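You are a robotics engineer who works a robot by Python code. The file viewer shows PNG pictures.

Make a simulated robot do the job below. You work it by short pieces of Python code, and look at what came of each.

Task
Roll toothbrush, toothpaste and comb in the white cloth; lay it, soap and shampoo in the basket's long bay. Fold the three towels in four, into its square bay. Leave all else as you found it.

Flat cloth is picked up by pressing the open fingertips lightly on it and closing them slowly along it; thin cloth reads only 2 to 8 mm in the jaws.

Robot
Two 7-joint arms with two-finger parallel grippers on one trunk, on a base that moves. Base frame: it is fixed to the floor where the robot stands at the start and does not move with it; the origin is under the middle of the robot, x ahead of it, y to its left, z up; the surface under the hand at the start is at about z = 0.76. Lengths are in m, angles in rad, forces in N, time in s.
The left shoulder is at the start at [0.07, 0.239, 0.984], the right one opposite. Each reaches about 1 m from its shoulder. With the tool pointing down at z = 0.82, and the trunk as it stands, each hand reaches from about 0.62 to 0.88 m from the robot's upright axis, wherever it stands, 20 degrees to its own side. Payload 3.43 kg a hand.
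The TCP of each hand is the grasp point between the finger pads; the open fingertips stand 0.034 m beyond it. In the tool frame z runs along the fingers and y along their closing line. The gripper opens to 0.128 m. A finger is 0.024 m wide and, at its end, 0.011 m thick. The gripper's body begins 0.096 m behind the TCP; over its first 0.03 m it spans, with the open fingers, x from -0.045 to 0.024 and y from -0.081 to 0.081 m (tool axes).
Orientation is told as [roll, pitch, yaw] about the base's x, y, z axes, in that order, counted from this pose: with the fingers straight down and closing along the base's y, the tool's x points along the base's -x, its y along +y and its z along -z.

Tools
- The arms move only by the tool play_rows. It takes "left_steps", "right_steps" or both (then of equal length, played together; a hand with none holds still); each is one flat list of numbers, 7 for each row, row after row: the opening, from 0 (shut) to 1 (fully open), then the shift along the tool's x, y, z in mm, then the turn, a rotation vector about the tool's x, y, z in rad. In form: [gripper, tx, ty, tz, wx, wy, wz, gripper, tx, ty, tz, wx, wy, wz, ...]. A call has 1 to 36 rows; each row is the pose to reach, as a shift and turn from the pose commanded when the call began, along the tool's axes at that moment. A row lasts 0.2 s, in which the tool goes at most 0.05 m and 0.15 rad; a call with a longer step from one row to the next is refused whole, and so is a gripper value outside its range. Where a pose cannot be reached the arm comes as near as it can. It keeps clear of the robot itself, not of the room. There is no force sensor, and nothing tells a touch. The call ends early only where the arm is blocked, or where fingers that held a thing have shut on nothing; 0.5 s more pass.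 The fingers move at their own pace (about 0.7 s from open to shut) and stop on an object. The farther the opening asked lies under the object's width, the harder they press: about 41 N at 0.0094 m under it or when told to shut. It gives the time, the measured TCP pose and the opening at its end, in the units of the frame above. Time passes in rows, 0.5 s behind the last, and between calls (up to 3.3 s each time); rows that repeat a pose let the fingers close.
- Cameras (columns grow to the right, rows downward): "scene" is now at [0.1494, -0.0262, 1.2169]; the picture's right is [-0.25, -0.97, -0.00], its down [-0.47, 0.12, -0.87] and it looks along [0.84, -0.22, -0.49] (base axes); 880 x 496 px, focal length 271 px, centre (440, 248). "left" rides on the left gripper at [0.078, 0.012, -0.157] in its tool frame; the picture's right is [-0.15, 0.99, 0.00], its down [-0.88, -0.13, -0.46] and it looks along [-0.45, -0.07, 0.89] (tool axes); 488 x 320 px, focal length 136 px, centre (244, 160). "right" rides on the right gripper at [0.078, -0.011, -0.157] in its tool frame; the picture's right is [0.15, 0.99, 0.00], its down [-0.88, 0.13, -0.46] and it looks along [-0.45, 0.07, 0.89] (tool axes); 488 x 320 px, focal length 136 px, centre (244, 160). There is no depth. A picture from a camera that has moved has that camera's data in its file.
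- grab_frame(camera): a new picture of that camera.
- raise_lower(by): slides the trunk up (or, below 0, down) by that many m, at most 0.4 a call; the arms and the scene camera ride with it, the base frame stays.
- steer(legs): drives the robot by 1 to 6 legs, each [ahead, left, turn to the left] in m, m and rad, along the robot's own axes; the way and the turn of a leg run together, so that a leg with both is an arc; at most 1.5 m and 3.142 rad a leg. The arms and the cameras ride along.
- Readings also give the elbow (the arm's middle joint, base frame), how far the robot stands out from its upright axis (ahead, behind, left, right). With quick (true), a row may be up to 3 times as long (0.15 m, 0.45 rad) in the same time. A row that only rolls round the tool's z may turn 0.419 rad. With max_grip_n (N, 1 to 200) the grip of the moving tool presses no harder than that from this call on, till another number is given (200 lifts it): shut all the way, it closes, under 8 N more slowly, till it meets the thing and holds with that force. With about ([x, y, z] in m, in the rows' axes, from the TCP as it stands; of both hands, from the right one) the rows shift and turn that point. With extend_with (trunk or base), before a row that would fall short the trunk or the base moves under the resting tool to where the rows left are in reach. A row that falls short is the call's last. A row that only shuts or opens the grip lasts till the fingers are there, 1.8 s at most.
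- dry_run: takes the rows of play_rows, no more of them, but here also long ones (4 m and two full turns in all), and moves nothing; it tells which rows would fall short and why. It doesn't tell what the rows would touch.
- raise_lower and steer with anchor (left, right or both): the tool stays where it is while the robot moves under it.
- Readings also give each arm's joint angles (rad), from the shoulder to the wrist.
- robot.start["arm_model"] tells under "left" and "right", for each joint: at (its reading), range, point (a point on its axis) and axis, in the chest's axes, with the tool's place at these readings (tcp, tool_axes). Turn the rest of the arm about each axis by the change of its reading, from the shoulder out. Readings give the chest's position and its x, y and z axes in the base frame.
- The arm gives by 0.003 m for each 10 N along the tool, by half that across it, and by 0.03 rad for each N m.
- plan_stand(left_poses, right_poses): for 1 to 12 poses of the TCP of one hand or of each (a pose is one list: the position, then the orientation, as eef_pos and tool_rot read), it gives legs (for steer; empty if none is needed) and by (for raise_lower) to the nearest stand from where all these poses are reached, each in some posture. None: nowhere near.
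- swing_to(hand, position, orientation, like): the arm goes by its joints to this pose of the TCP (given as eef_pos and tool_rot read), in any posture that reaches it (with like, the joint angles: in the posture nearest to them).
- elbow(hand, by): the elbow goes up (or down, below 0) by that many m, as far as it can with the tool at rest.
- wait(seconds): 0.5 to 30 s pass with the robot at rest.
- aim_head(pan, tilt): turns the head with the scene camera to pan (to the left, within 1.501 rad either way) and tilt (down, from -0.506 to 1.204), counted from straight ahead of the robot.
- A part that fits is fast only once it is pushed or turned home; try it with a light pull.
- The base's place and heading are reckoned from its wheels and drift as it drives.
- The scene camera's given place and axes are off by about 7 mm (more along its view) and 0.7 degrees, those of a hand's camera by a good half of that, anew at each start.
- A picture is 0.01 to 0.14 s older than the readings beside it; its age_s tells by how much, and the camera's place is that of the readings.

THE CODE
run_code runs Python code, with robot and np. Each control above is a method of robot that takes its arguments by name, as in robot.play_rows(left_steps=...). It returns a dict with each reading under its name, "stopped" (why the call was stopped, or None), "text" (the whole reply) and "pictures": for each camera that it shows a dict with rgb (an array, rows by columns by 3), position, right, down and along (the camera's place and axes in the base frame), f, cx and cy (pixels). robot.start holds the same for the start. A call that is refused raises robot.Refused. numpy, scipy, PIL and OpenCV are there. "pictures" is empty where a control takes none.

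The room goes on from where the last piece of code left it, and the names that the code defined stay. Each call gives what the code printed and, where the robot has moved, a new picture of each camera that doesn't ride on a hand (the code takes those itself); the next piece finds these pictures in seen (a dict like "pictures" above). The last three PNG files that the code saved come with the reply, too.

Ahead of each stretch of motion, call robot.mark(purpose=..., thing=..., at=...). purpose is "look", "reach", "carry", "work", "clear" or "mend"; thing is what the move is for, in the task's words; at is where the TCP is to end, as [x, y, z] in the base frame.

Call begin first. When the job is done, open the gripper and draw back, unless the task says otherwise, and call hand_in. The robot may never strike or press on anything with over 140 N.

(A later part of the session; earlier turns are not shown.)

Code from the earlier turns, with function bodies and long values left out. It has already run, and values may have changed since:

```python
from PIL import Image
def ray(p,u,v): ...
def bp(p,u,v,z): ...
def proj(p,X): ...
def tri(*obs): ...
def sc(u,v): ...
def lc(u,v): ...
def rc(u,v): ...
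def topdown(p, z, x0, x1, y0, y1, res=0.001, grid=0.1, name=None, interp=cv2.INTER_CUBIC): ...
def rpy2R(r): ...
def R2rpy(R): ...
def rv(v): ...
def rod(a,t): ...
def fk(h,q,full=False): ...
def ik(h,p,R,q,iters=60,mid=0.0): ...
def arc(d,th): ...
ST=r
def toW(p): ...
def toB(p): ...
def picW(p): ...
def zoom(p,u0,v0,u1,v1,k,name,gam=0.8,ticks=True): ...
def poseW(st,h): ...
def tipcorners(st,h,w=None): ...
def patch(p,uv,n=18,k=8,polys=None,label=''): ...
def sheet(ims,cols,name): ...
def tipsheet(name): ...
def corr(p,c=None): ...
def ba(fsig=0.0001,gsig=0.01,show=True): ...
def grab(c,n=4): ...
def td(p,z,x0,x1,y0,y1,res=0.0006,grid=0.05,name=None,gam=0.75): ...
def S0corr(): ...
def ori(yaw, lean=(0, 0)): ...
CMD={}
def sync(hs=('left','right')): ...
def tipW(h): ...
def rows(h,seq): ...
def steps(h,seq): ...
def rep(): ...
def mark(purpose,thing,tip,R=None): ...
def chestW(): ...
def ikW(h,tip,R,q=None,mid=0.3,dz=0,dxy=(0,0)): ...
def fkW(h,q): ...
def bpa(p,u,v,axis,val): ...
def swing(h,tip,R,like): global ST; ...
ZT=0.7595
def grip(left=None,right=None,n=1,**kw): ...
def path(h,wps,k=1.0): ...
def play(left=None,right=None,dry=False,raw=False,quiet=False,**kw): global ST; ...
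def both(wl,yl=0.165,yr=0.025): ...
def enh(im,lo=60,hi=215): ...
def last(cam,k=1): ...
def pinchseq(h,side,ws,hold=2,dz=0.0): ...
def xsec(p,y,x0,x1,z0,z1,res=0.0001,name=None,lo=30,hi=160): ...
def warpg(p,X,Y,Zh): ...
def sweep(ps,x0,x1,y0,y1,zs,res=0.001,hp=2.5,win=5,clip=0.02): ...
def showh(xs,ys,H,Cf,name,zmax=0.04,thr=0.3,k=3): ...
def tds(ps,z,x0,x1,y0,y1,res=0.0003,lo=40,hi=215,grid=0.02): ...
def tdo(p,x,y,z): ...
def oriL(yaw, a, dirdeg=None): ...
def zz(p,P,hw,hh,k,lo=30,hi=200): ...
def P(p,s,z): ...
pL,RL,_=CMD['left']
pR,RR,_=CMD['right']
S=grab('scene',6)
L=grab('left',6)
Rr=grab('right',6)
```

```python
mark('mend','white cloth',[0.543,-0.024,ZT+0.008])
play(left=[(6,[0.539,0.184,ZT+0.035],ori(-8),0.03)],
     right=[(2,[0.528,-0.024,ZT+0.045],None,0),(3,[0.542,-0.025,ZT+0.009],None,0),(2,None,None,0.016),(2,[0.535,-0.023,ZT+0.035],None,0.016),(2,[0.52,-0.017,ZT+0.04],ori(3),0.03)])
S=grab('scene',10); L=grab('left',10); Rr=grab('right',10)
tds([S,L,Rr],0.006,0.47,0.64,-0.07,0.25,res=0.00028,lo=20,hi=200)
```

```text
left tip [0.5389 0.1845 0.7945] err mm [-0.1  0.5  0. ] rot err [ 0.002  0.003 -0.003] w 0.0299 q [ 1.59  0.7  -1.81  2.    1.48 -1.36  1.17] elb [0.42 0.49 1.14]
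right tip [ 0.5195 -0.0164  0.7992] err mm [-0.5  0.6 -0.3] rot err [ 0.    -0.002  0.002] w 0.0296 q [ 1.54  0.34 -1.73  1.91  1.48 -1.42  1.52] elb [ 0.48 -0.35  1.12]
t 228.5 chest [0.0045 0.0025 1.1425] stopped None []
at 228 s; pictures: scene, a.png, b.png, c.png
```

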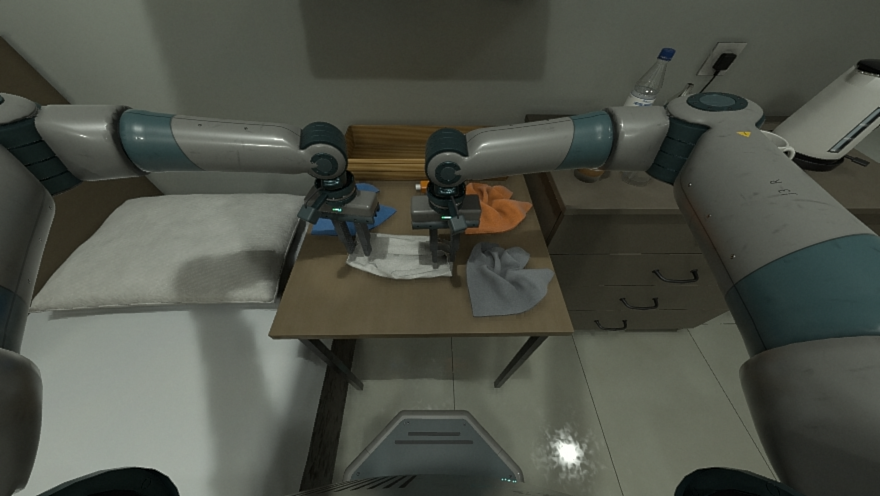

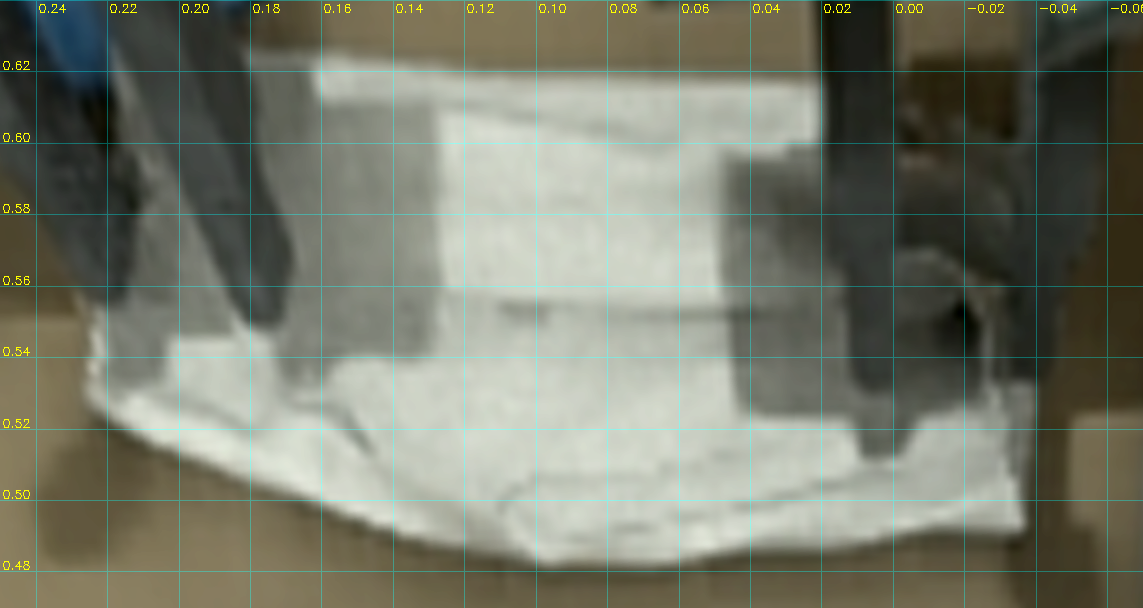

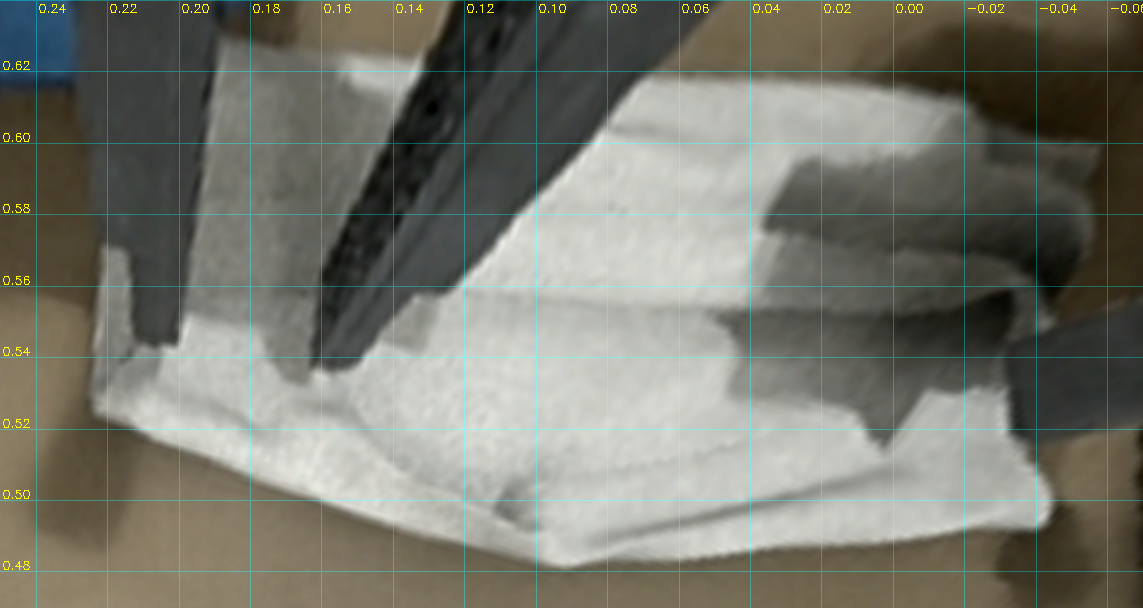

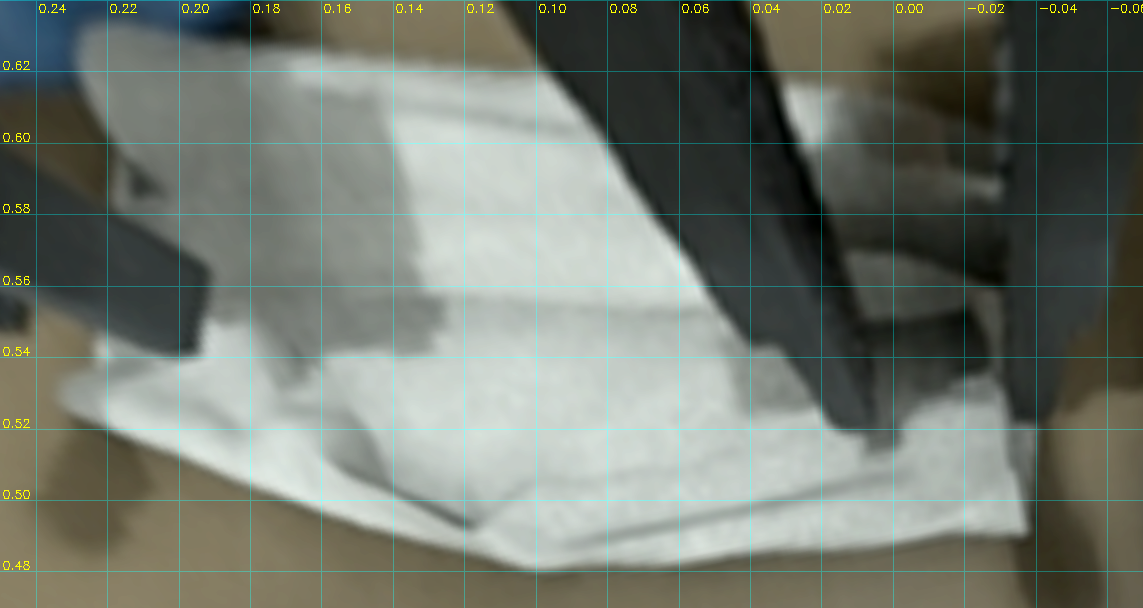

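```python
sheet([zz(S,[0.53,-0.02,0.005],25,20,12,20,200),zz(L,[0.53,-0.02,0.005],25,20,12,20,200),zz(Rr,[0.53,-0.02,0.005],25,20,12,20,200),zz(Rr,[0.53,0.18,0.005],25,20,12,60,220)],2,'a.png')
```

```text
at 228 s; pictures: a.png
```

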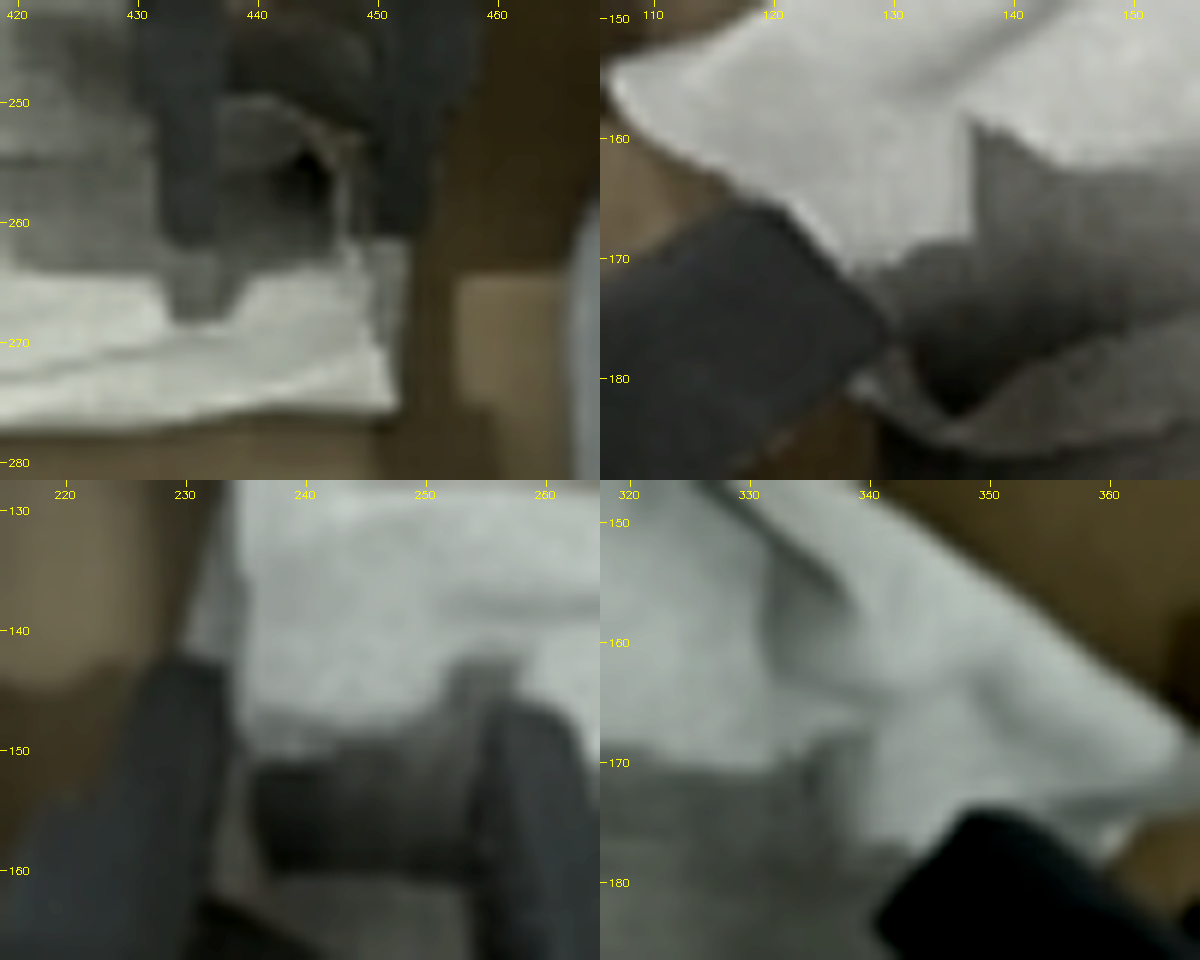

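```python
mark('reach','white cloth',[0.517,0.0,ZT+0.002])
play(left=[(2,[0.539,0.183,ZT+0.016],None,0.03),(2,[0.539,0.183,ZT+0.0018],None,0.03),(1,None,None,None)],
     right=[(2,[0.5165,0.0,ZT+0.02],ori(8),0.028),(2,[0.5165,0.0,ZT+0.0018],None,0.028),(1,None,None,None)])
play(left=pinchseq('left',0,[0.024,0.018,0.012,0.0]),right=pinchseq('right',0,[0.022,0.016,0.012,0.0]),raw=True)
if min(ST['left_gripper_width'],ST['right_gripper_width'])>0.0008:
    mark('work','white cloth',[0.51,-0.003,ZT+0.04])
    play(left=[(2,[0.528,0.186,ZT+0.02],ori(-6),0),(2,[0.522,0.189,ZT+0.042],ori(-4),0)],
     right=[(2,[0.508,-0.001,ZT+0.02],ori(4),0),(2,[0.508,-0.003,ZT+0.042],ori(0),0)])
S=grab('scene',6); L=grab('left',6); Rr=grab('right',6)
Image.fromarray(zz(S,[0.55,0.09,0.03],80,45,8,20,220)).save('a.png')
Image.fromarray(zz(L,[0.55,0.11,0.03],130,80,5,20,220)).save('b.png')
Image.fromarray(zz(Rr,[0.55,0.07,0.03],130,80,5,20,220)).save('c.png')
```

```text
left tip [0.5385 0.1836 0.7621] err mm [-0.5  0.6  0.8] rot err [ 0.002  0.003 -0.003] w 0.0299 q [ 1.53  0.69 -1.83  1.97  1.42 -1.32  1.17] elb [0.42 0.49 1.12]
right tip [0.5165 0.0011 0.7625] err mm [0.  1.1 1.2] rot err [ 0.003 -0.005 -0.002] w 0.0273 q [ 1.49  0.29 -1.77  1.87  1.42 -1.38  1.46] elb [ 0.49 -0.33  1.1 ]
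t 230.1 chest [0.004  0.0024 1.1452] stopped None []
left tip [0.5386 0.1832 0.7622] err mm [-0.4  0.2  0.9] rot err [-0.002 -0.003 -0.003] w 0.0026 q [ 1.53  0.69 -1.83  1.98  1.42 -1.32  1.17] elb [0.42 0.49 1.12]
right tip [0.5168 0.0014 0.7624] err mm [0.3 1.4 1.1] rot err [ 0.001 -0.005  0.   ] w 0.002 q [ 1.49  0.29 -1.77  1.86  1.42 -1.38  1.46] elb [ 0.49 -0.33  1.1 ]
t 232.9 chest [0.004  0.0024 1.1452] stopped None []
left tip [0.5213 0.188  0.8023] err mm [-0.7 -1.   0.8] rot err [-0.007 -0.003 -0.001] w 0.0026 q [ 1.58  0.73 -1.79  2.07  1.47 -1.37  1.27] elb [0.41 0.5  1.14]
right tip [ 0.5079 -0.0014  0.801 ] err mm [-0.1  1.6 -0.5] rot err [ 0.007  0.002 -0.   ] w 0.002 q [ 1.53  0.31 -1.72  1.92  1.47 -1.42  1.62] elb [ 0.49 -0.34  1.12]
t 234.2 chest [0.0044 0.0026 1.1451] stopped None []
at 234 s; pictures: scene, a.png, b.png, c.png
```

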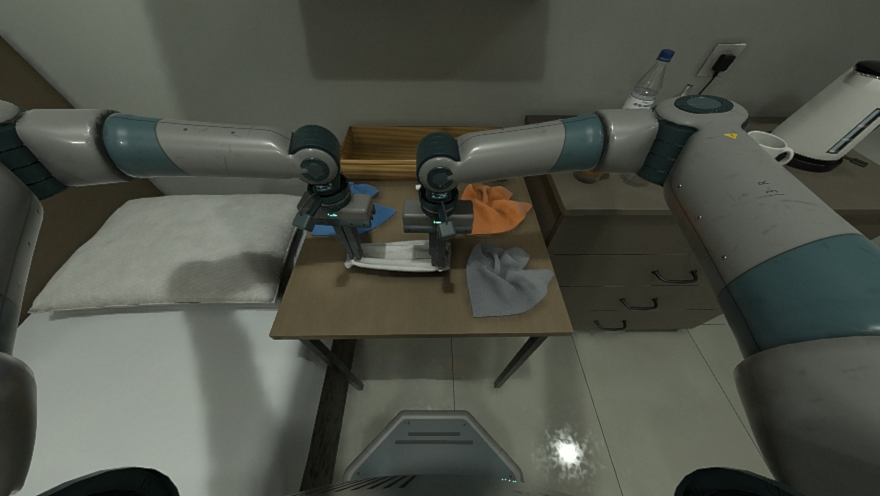

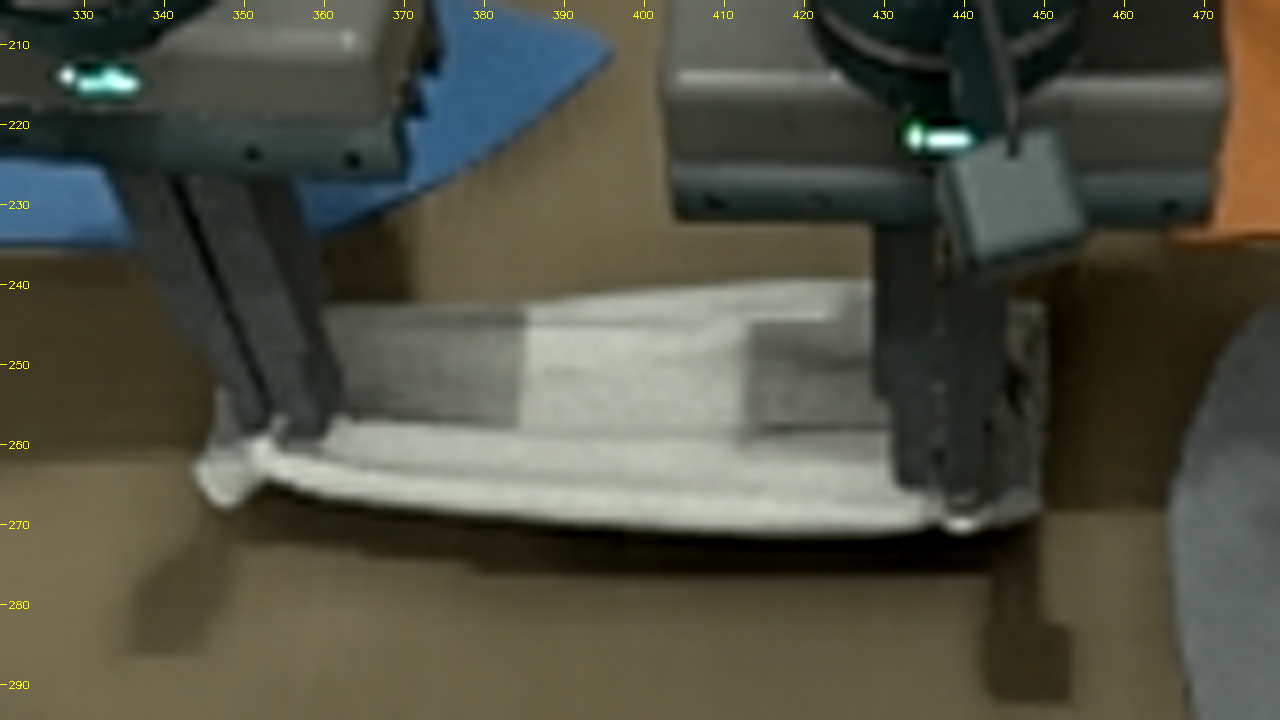

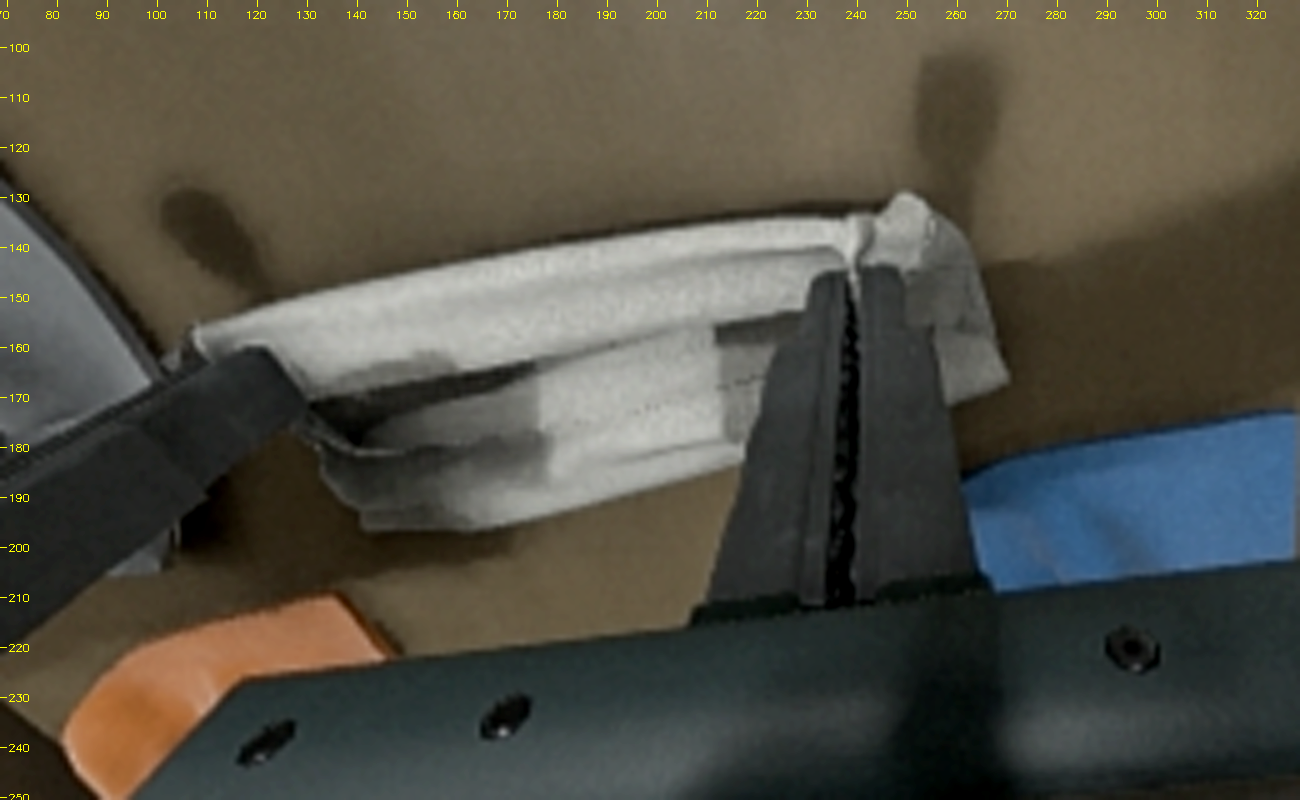

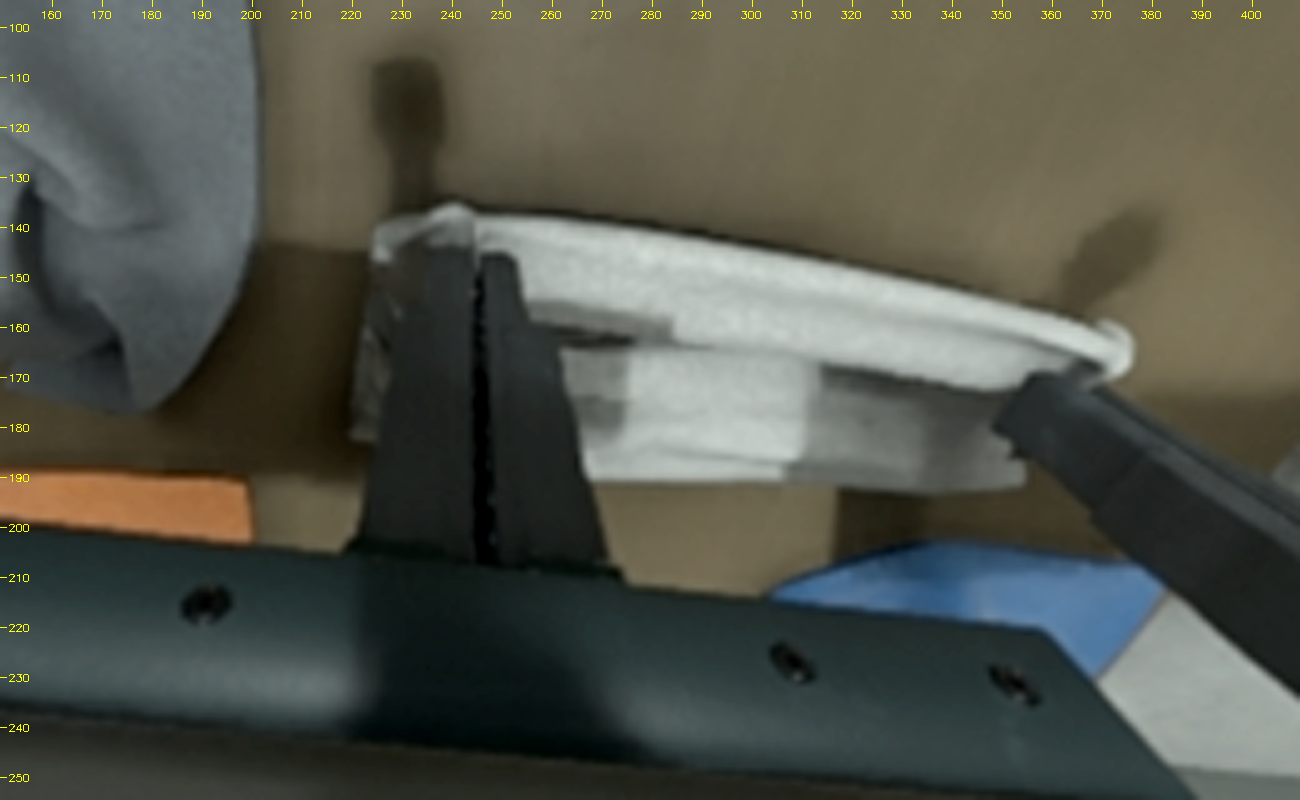

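```python
S=grab('scene',12); L=grab('left',12); Rr=grab('right',12)
tds([S,L,Rr],0.02,0.47,0.64,-0.07,0.25,res=0.00028,lo=10,hi=200)
xs,ys,H,Cf=sweep([S,L,Rr],0.47,0.64,-0.06,0.25,np.arange(0,0.055,0.001))
showh(xs,ys,H,Cf,'c.png',zmax=0.05,thr=0.15,k=4)
```

```text
at 234 s; pictures: a.png, b.png, c.png
```

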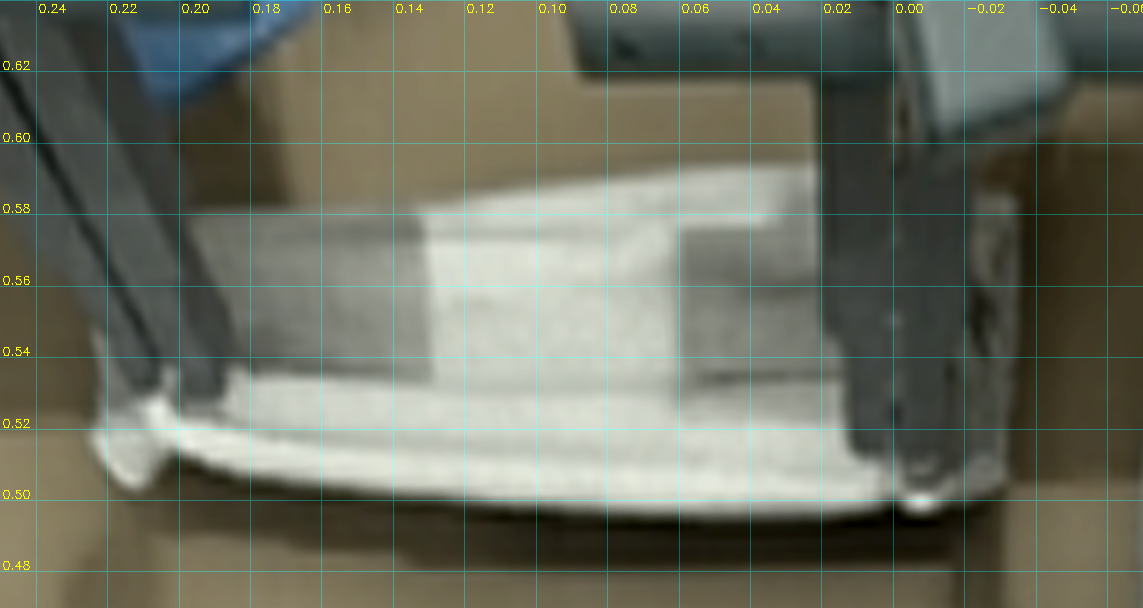

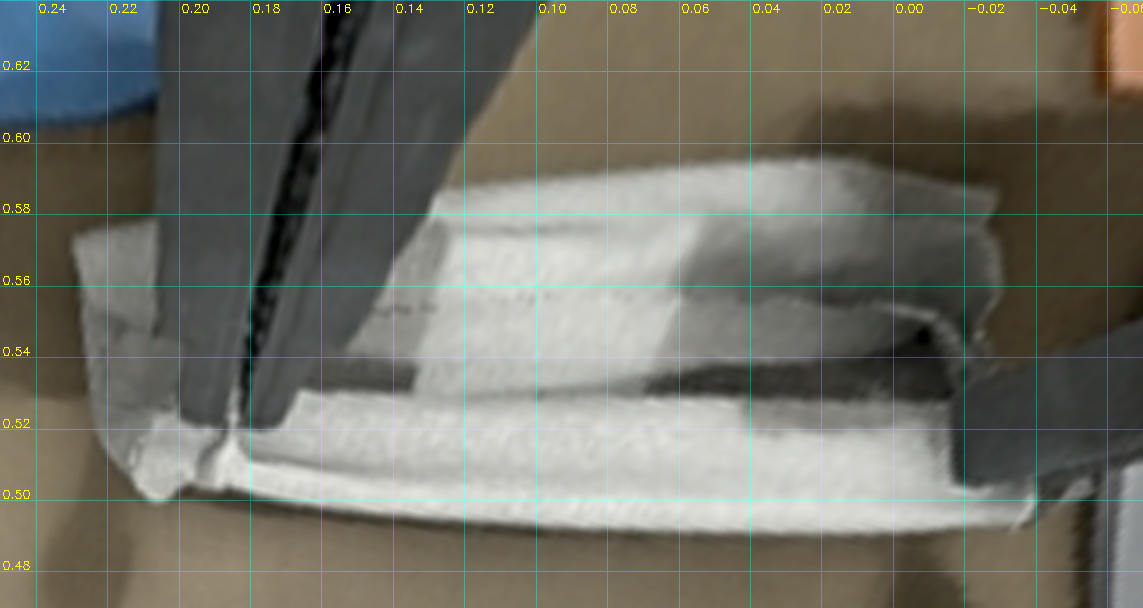

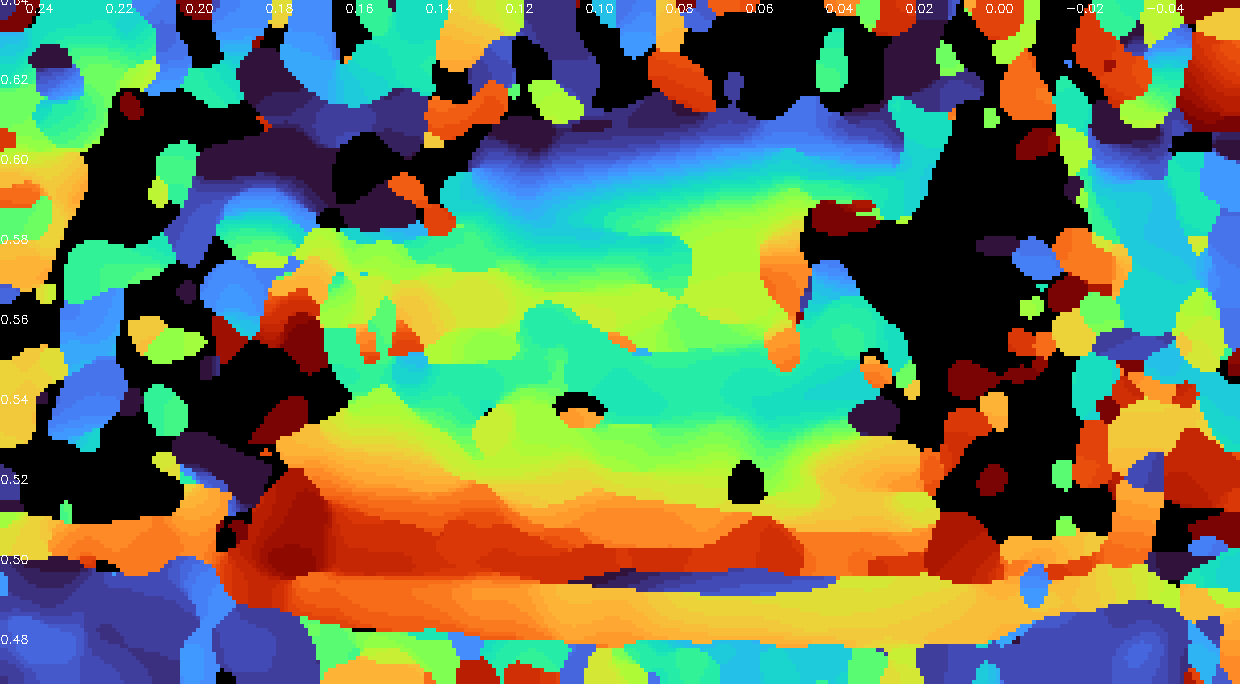

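```python
mark('mend','white cloth',[0.50,0.186,ZT+0.045])
play(left=[(2,[0.517,0.186,ZT+0.022],None,0),(2,None,None,0.02),(2,[0.513,0.19,ZT+0.06],None,0.03),(2,[0.50,0.2,ZT+0.07],None,0.03)],
     right=[(4,None,None,0),(2,[0.49,-0.008,ZT+0.05],None,0),(2,[0.48,-0.012,ZT+0.055],None,0)])
S=grab('scene',10); L=grab('left',10); Rr=grab('right',10)
Image.fromarray(zz(S,[0.53,0.09,0.02],80,45,8,20,220)).save('a.png')
Image.fromarray(zz(L,[0.53,0.11,0.02],100,60,6,20,220)).save('b.png')
Image.fromarray(zz(Rr,[0.53,0.09,0.02],100,60,6,20,220)).save('c.png')
```

```text
left tip [0.5001 0.2008 0.8299] err mm [0.1 0.8 0.4] rot err [ 0.     0.002 -0.   ] w 0.0296 q [ 1.64  0.78 -1.78  2.14  1.52 -1.4   1.3 ] elb [0.4  0.52 1.16]
right tip [ 0.48   -0.0108  0.8135] err mm [-0.   1.2 -1. ] rot err [0.003 0.002 0.002] w 0.002 q [ 1.55  0.33 -1.72  2.02  1.48 -1.44  1.7 ] elb [ 0.48 -0.35  1.13]
t 236.8 chest [0.0045 0.0025 1.1455] stopped None []
at 237 s; pictures: scene, a.png, b.png, c.png
```

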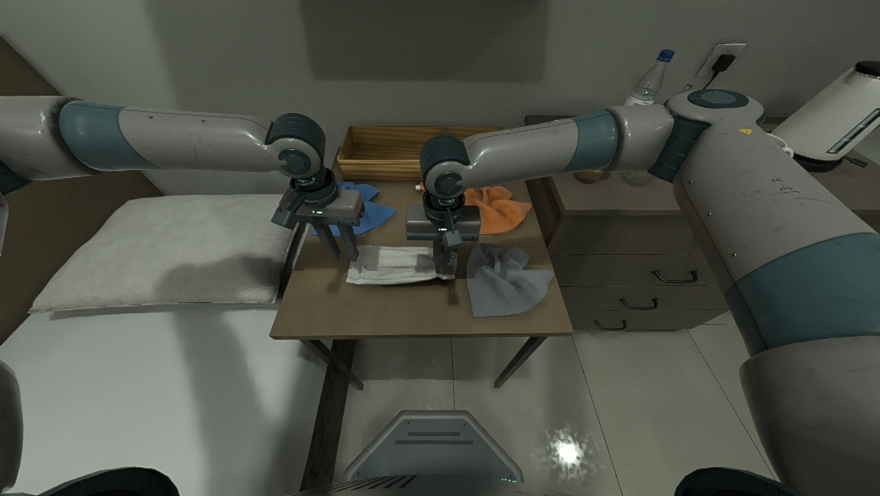

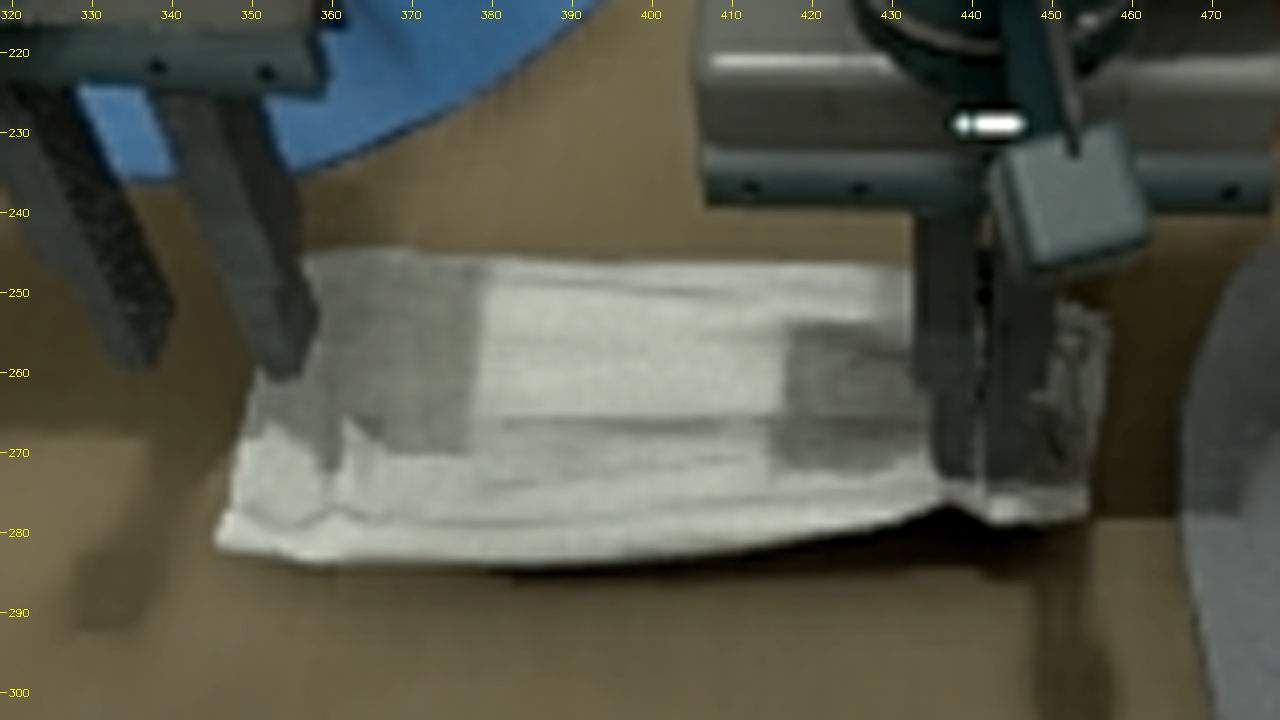

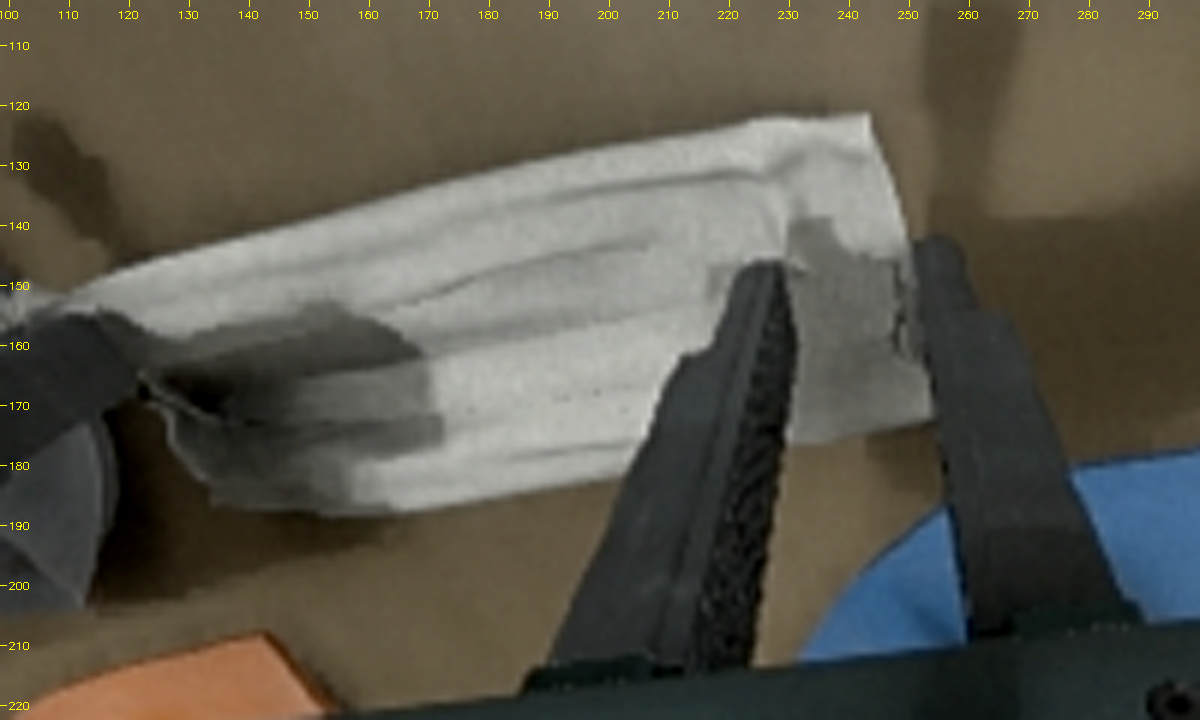

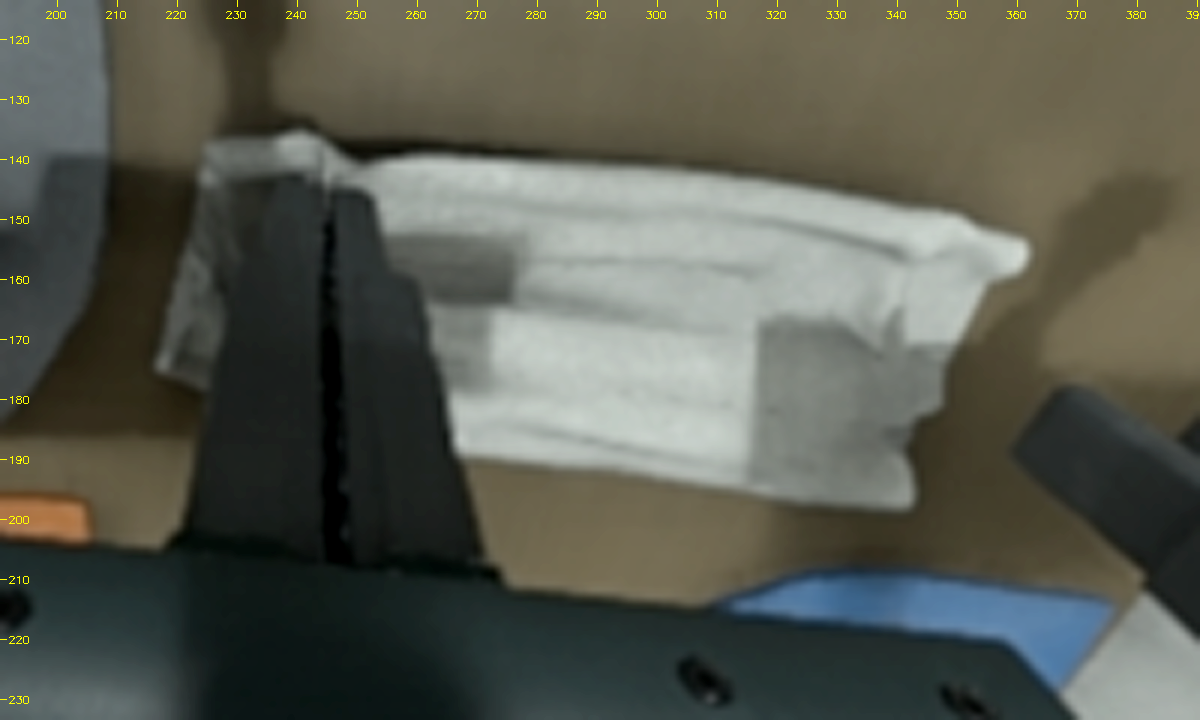

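```python
tds([S,L,Rr],0.01,0.44,0.61,-0.08,0.24,res=0.00028,lo=10,hi=200)
xs,ys,H,Cf=sweep([S,L,Rr],0.44,0.61,-0.07,0.24,np.arange(0,0.06,0.001))
showh(xs,ys,H,Cf,'a.png',zmax=0.05,thr=0.15,k=4)
```

```text
at 237 s; pictures: b.png, c.png, a.png
```

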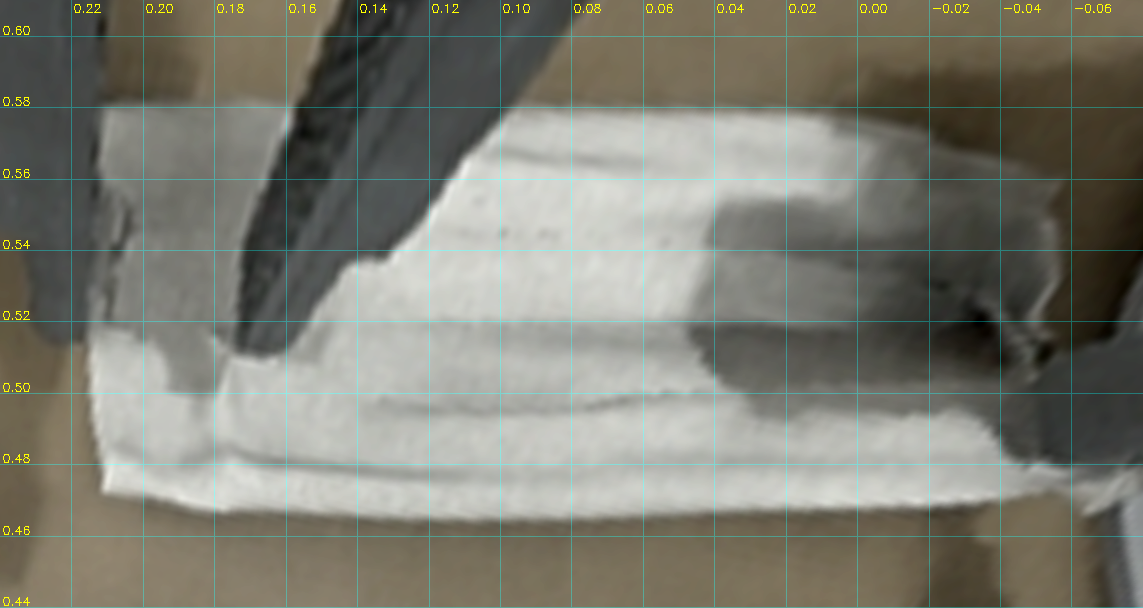

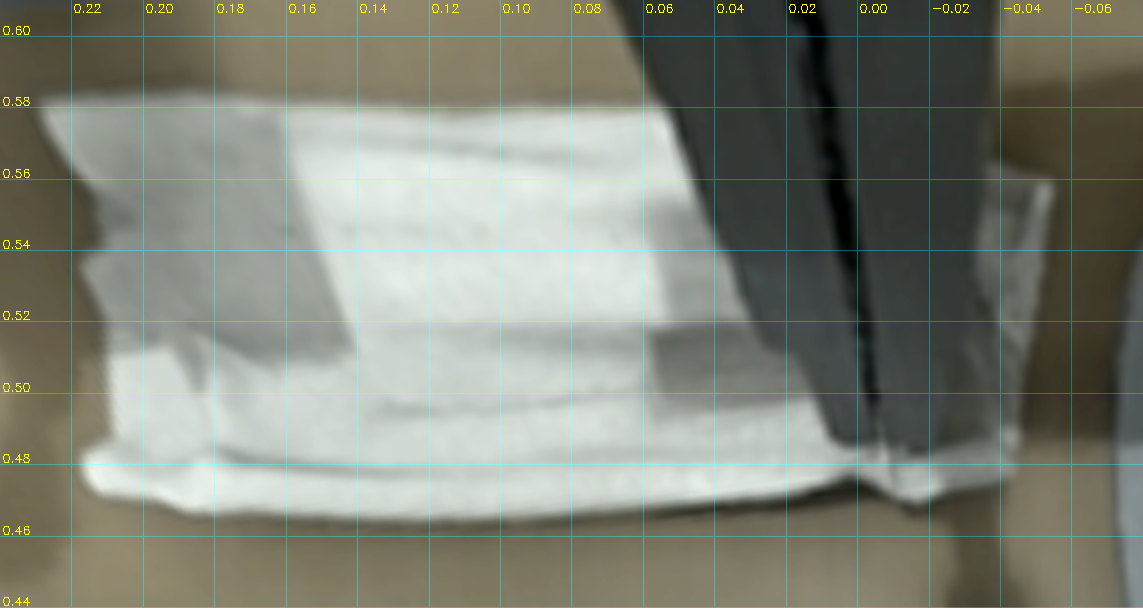

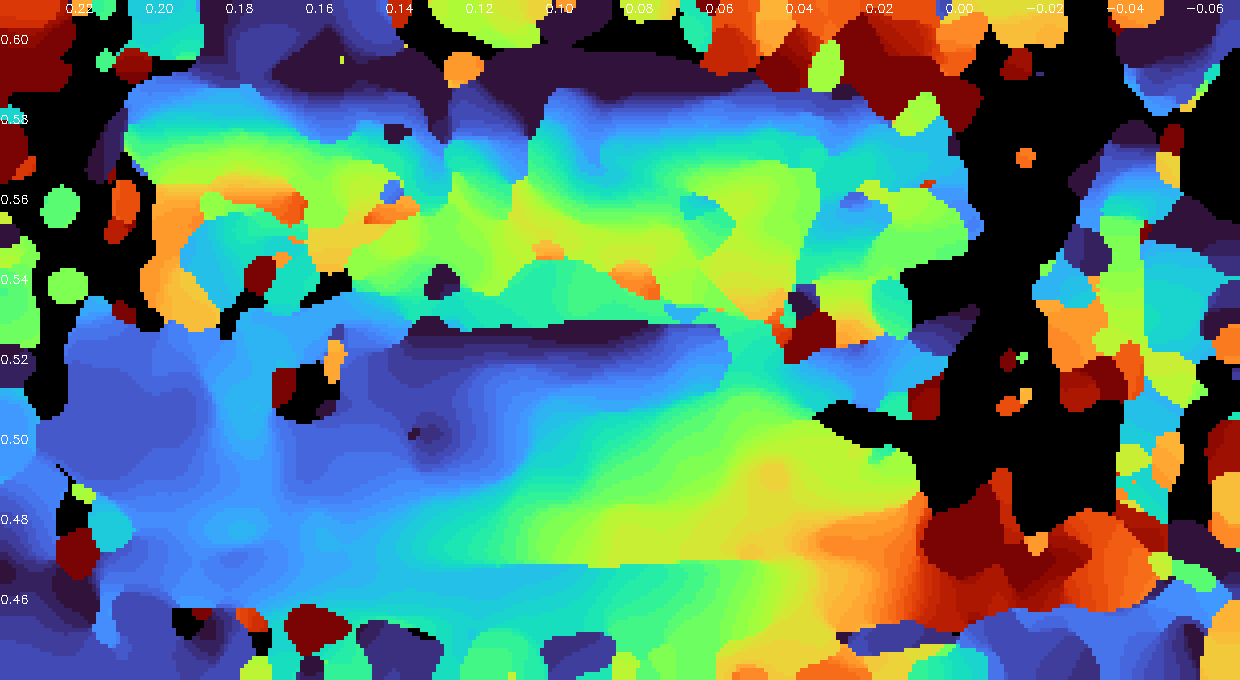

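```python
mark('work','white cloth',[0.535,-0.014,ZT+0.07])
play(right=[(2,[0.505,-0.013,ZT+0.066],None,0),(2,[0.535,-0.014,ZT+0.07],None,0)])
S=grab('scene',10); L=grab('left',10); Rr=grab('right',10)
Image.fromarray(zz(S,[0.53,0.09,0.02],80,45,8,20,220)).save('a.png')
Image.fromarray(zz(L,[0.53,0.09,0.02],100,60,6,20,220)).save('b.png')
Image.fromarray(zz(Rr,[0.53,0.09,0.02],100,60,6,20,220)).save('c.png')
```

```text
left tip [0.4999 0.2008 0.8298] err mm [-0.1  0.8  0.3] rot err [ 0.     0.003 -0.   ] w 0.0296 q [ 1.64  0.78 -1.78  2.14  1.52 -1.4   1.3 ] elb [0.4  0.52 1.16]
right tip [ 0.5352 -0.0132  0.829 ] err mm [ 0.2  0.8 -0.5] rot err [ 0.002 -0.002  0.004] w 0.002 q [ 1.58  0.33 -1.7   1.87  1.53 -1.44  1.53] elb [ 0.49 -0.35  1.14]
t 238.1 chest [0.0045 0.0025 1.1451] stopped None []
at 238 s; pictures: scene, a.png, b.png, c.png
```

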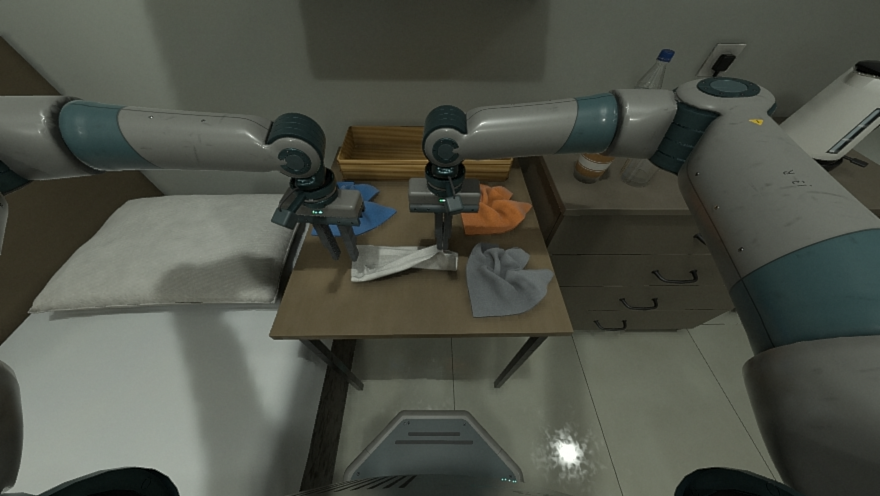

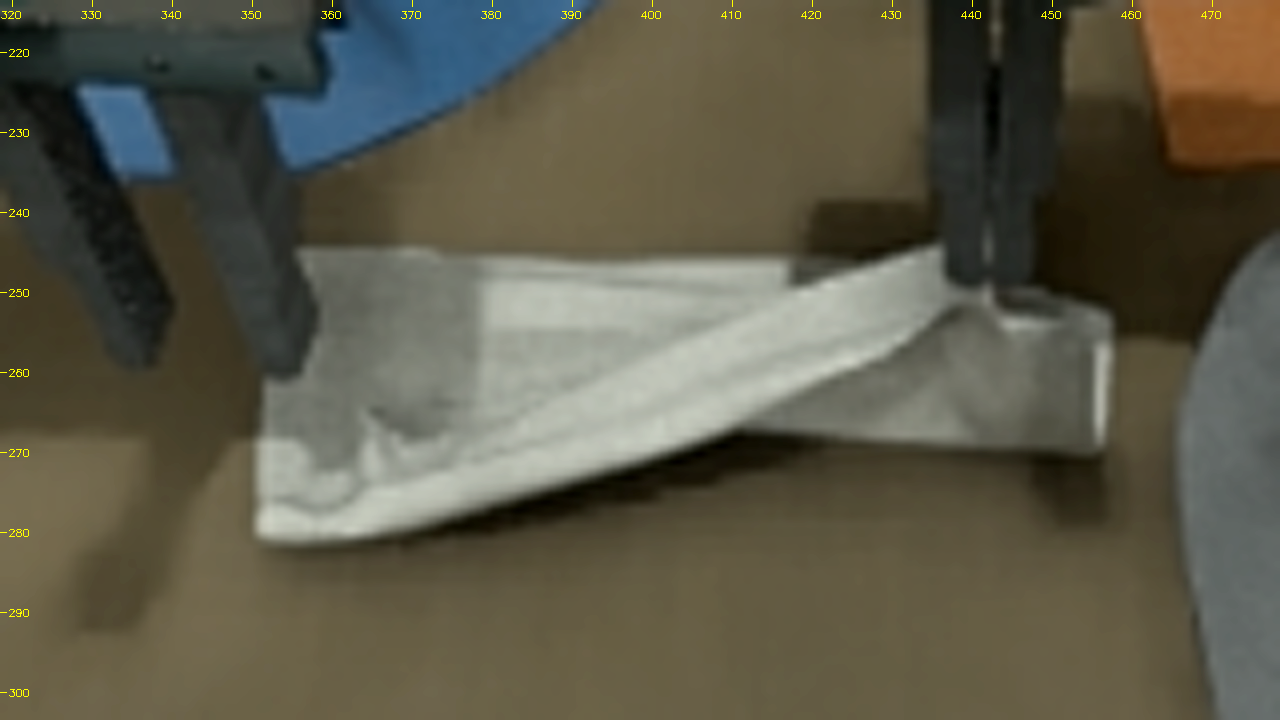

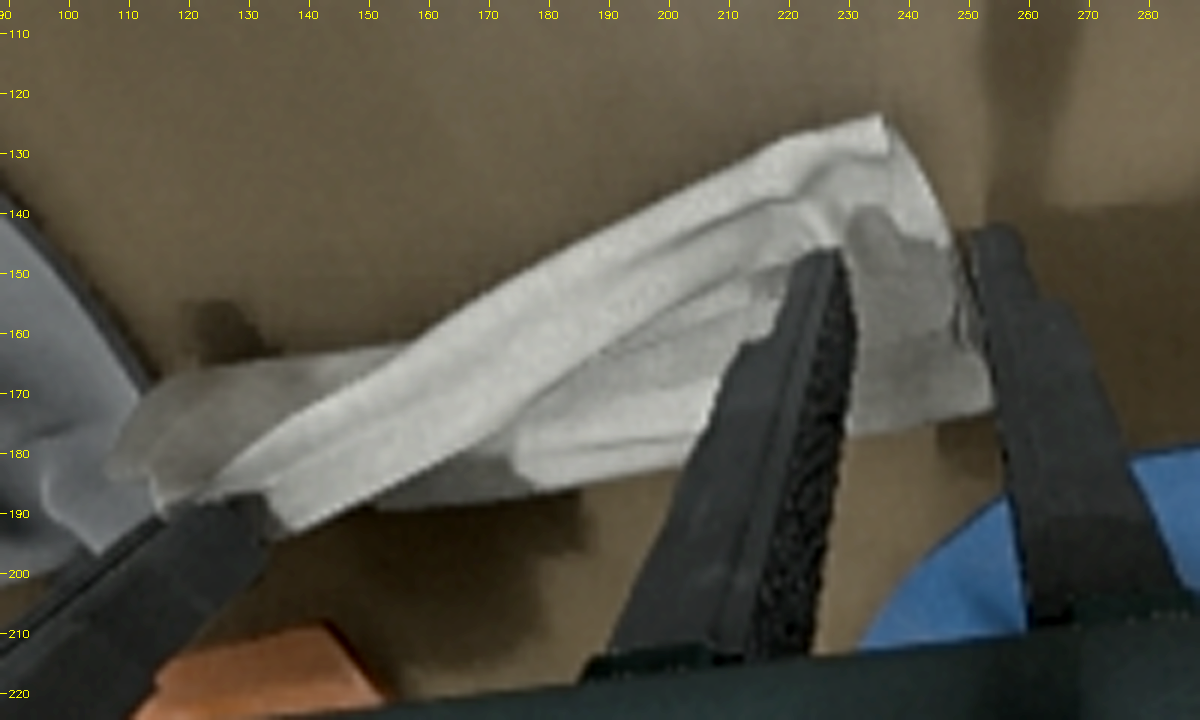

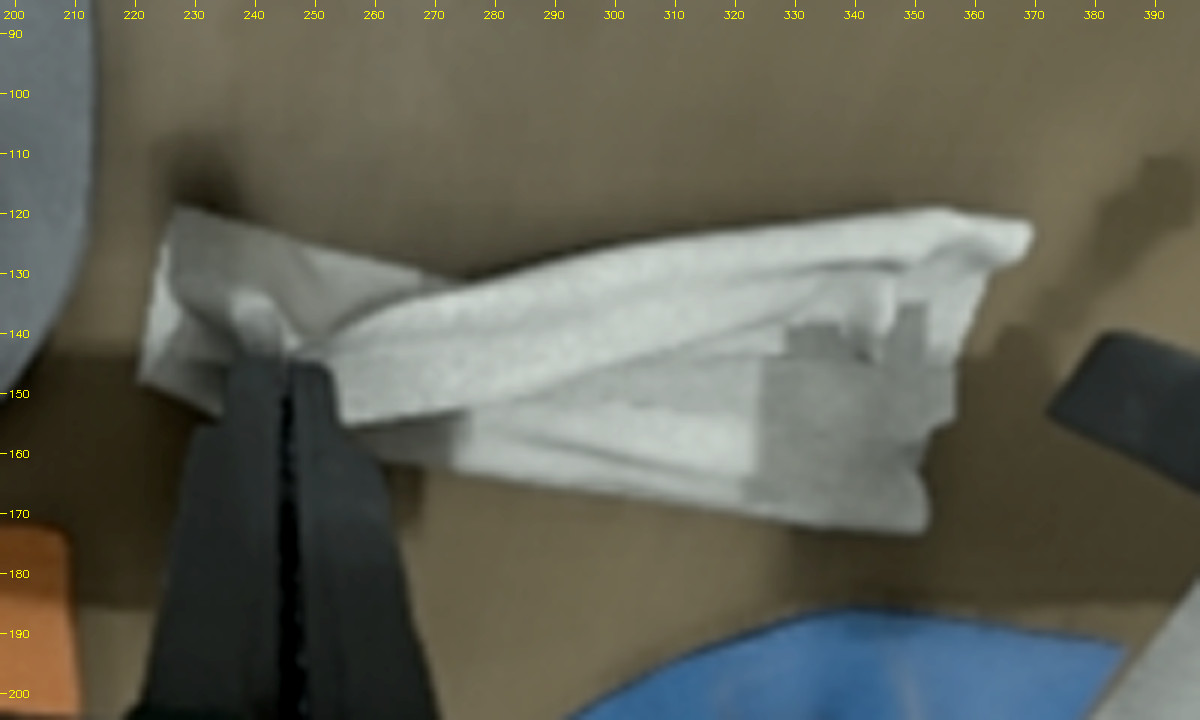

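```python
S=grab('scene',16); L=grab('left',16); Rr=grab('right',16)
sheet([zz(S,[0.505,0.18,0.005],25,20,12,60,220),zz(L,[0.505,0.18,0.005],25,20,12,60,220),zz(Rr,[0.505,0.18,0.005],25,20,12,60,220)],2,'a.png')
xs,ys,H,Cf=sweep([S,L,Rr],0.45,0.61,0.0,0.24,np.arange(0,0.06,0.001),win=3.5)
showh(xs,ys,H,Cf,'b.png',zmax=0.04,thr=0.15,k=5)
sheet([enh(td(p,ZT+0.01,0.46,0.56,0.10,0.24,res=0.00022,grid=0.02),60,220) for p in (S,L,Rr)],2,'c.png')
```

```text
at 238 s; pictures: a.png, b.png, c.png
```

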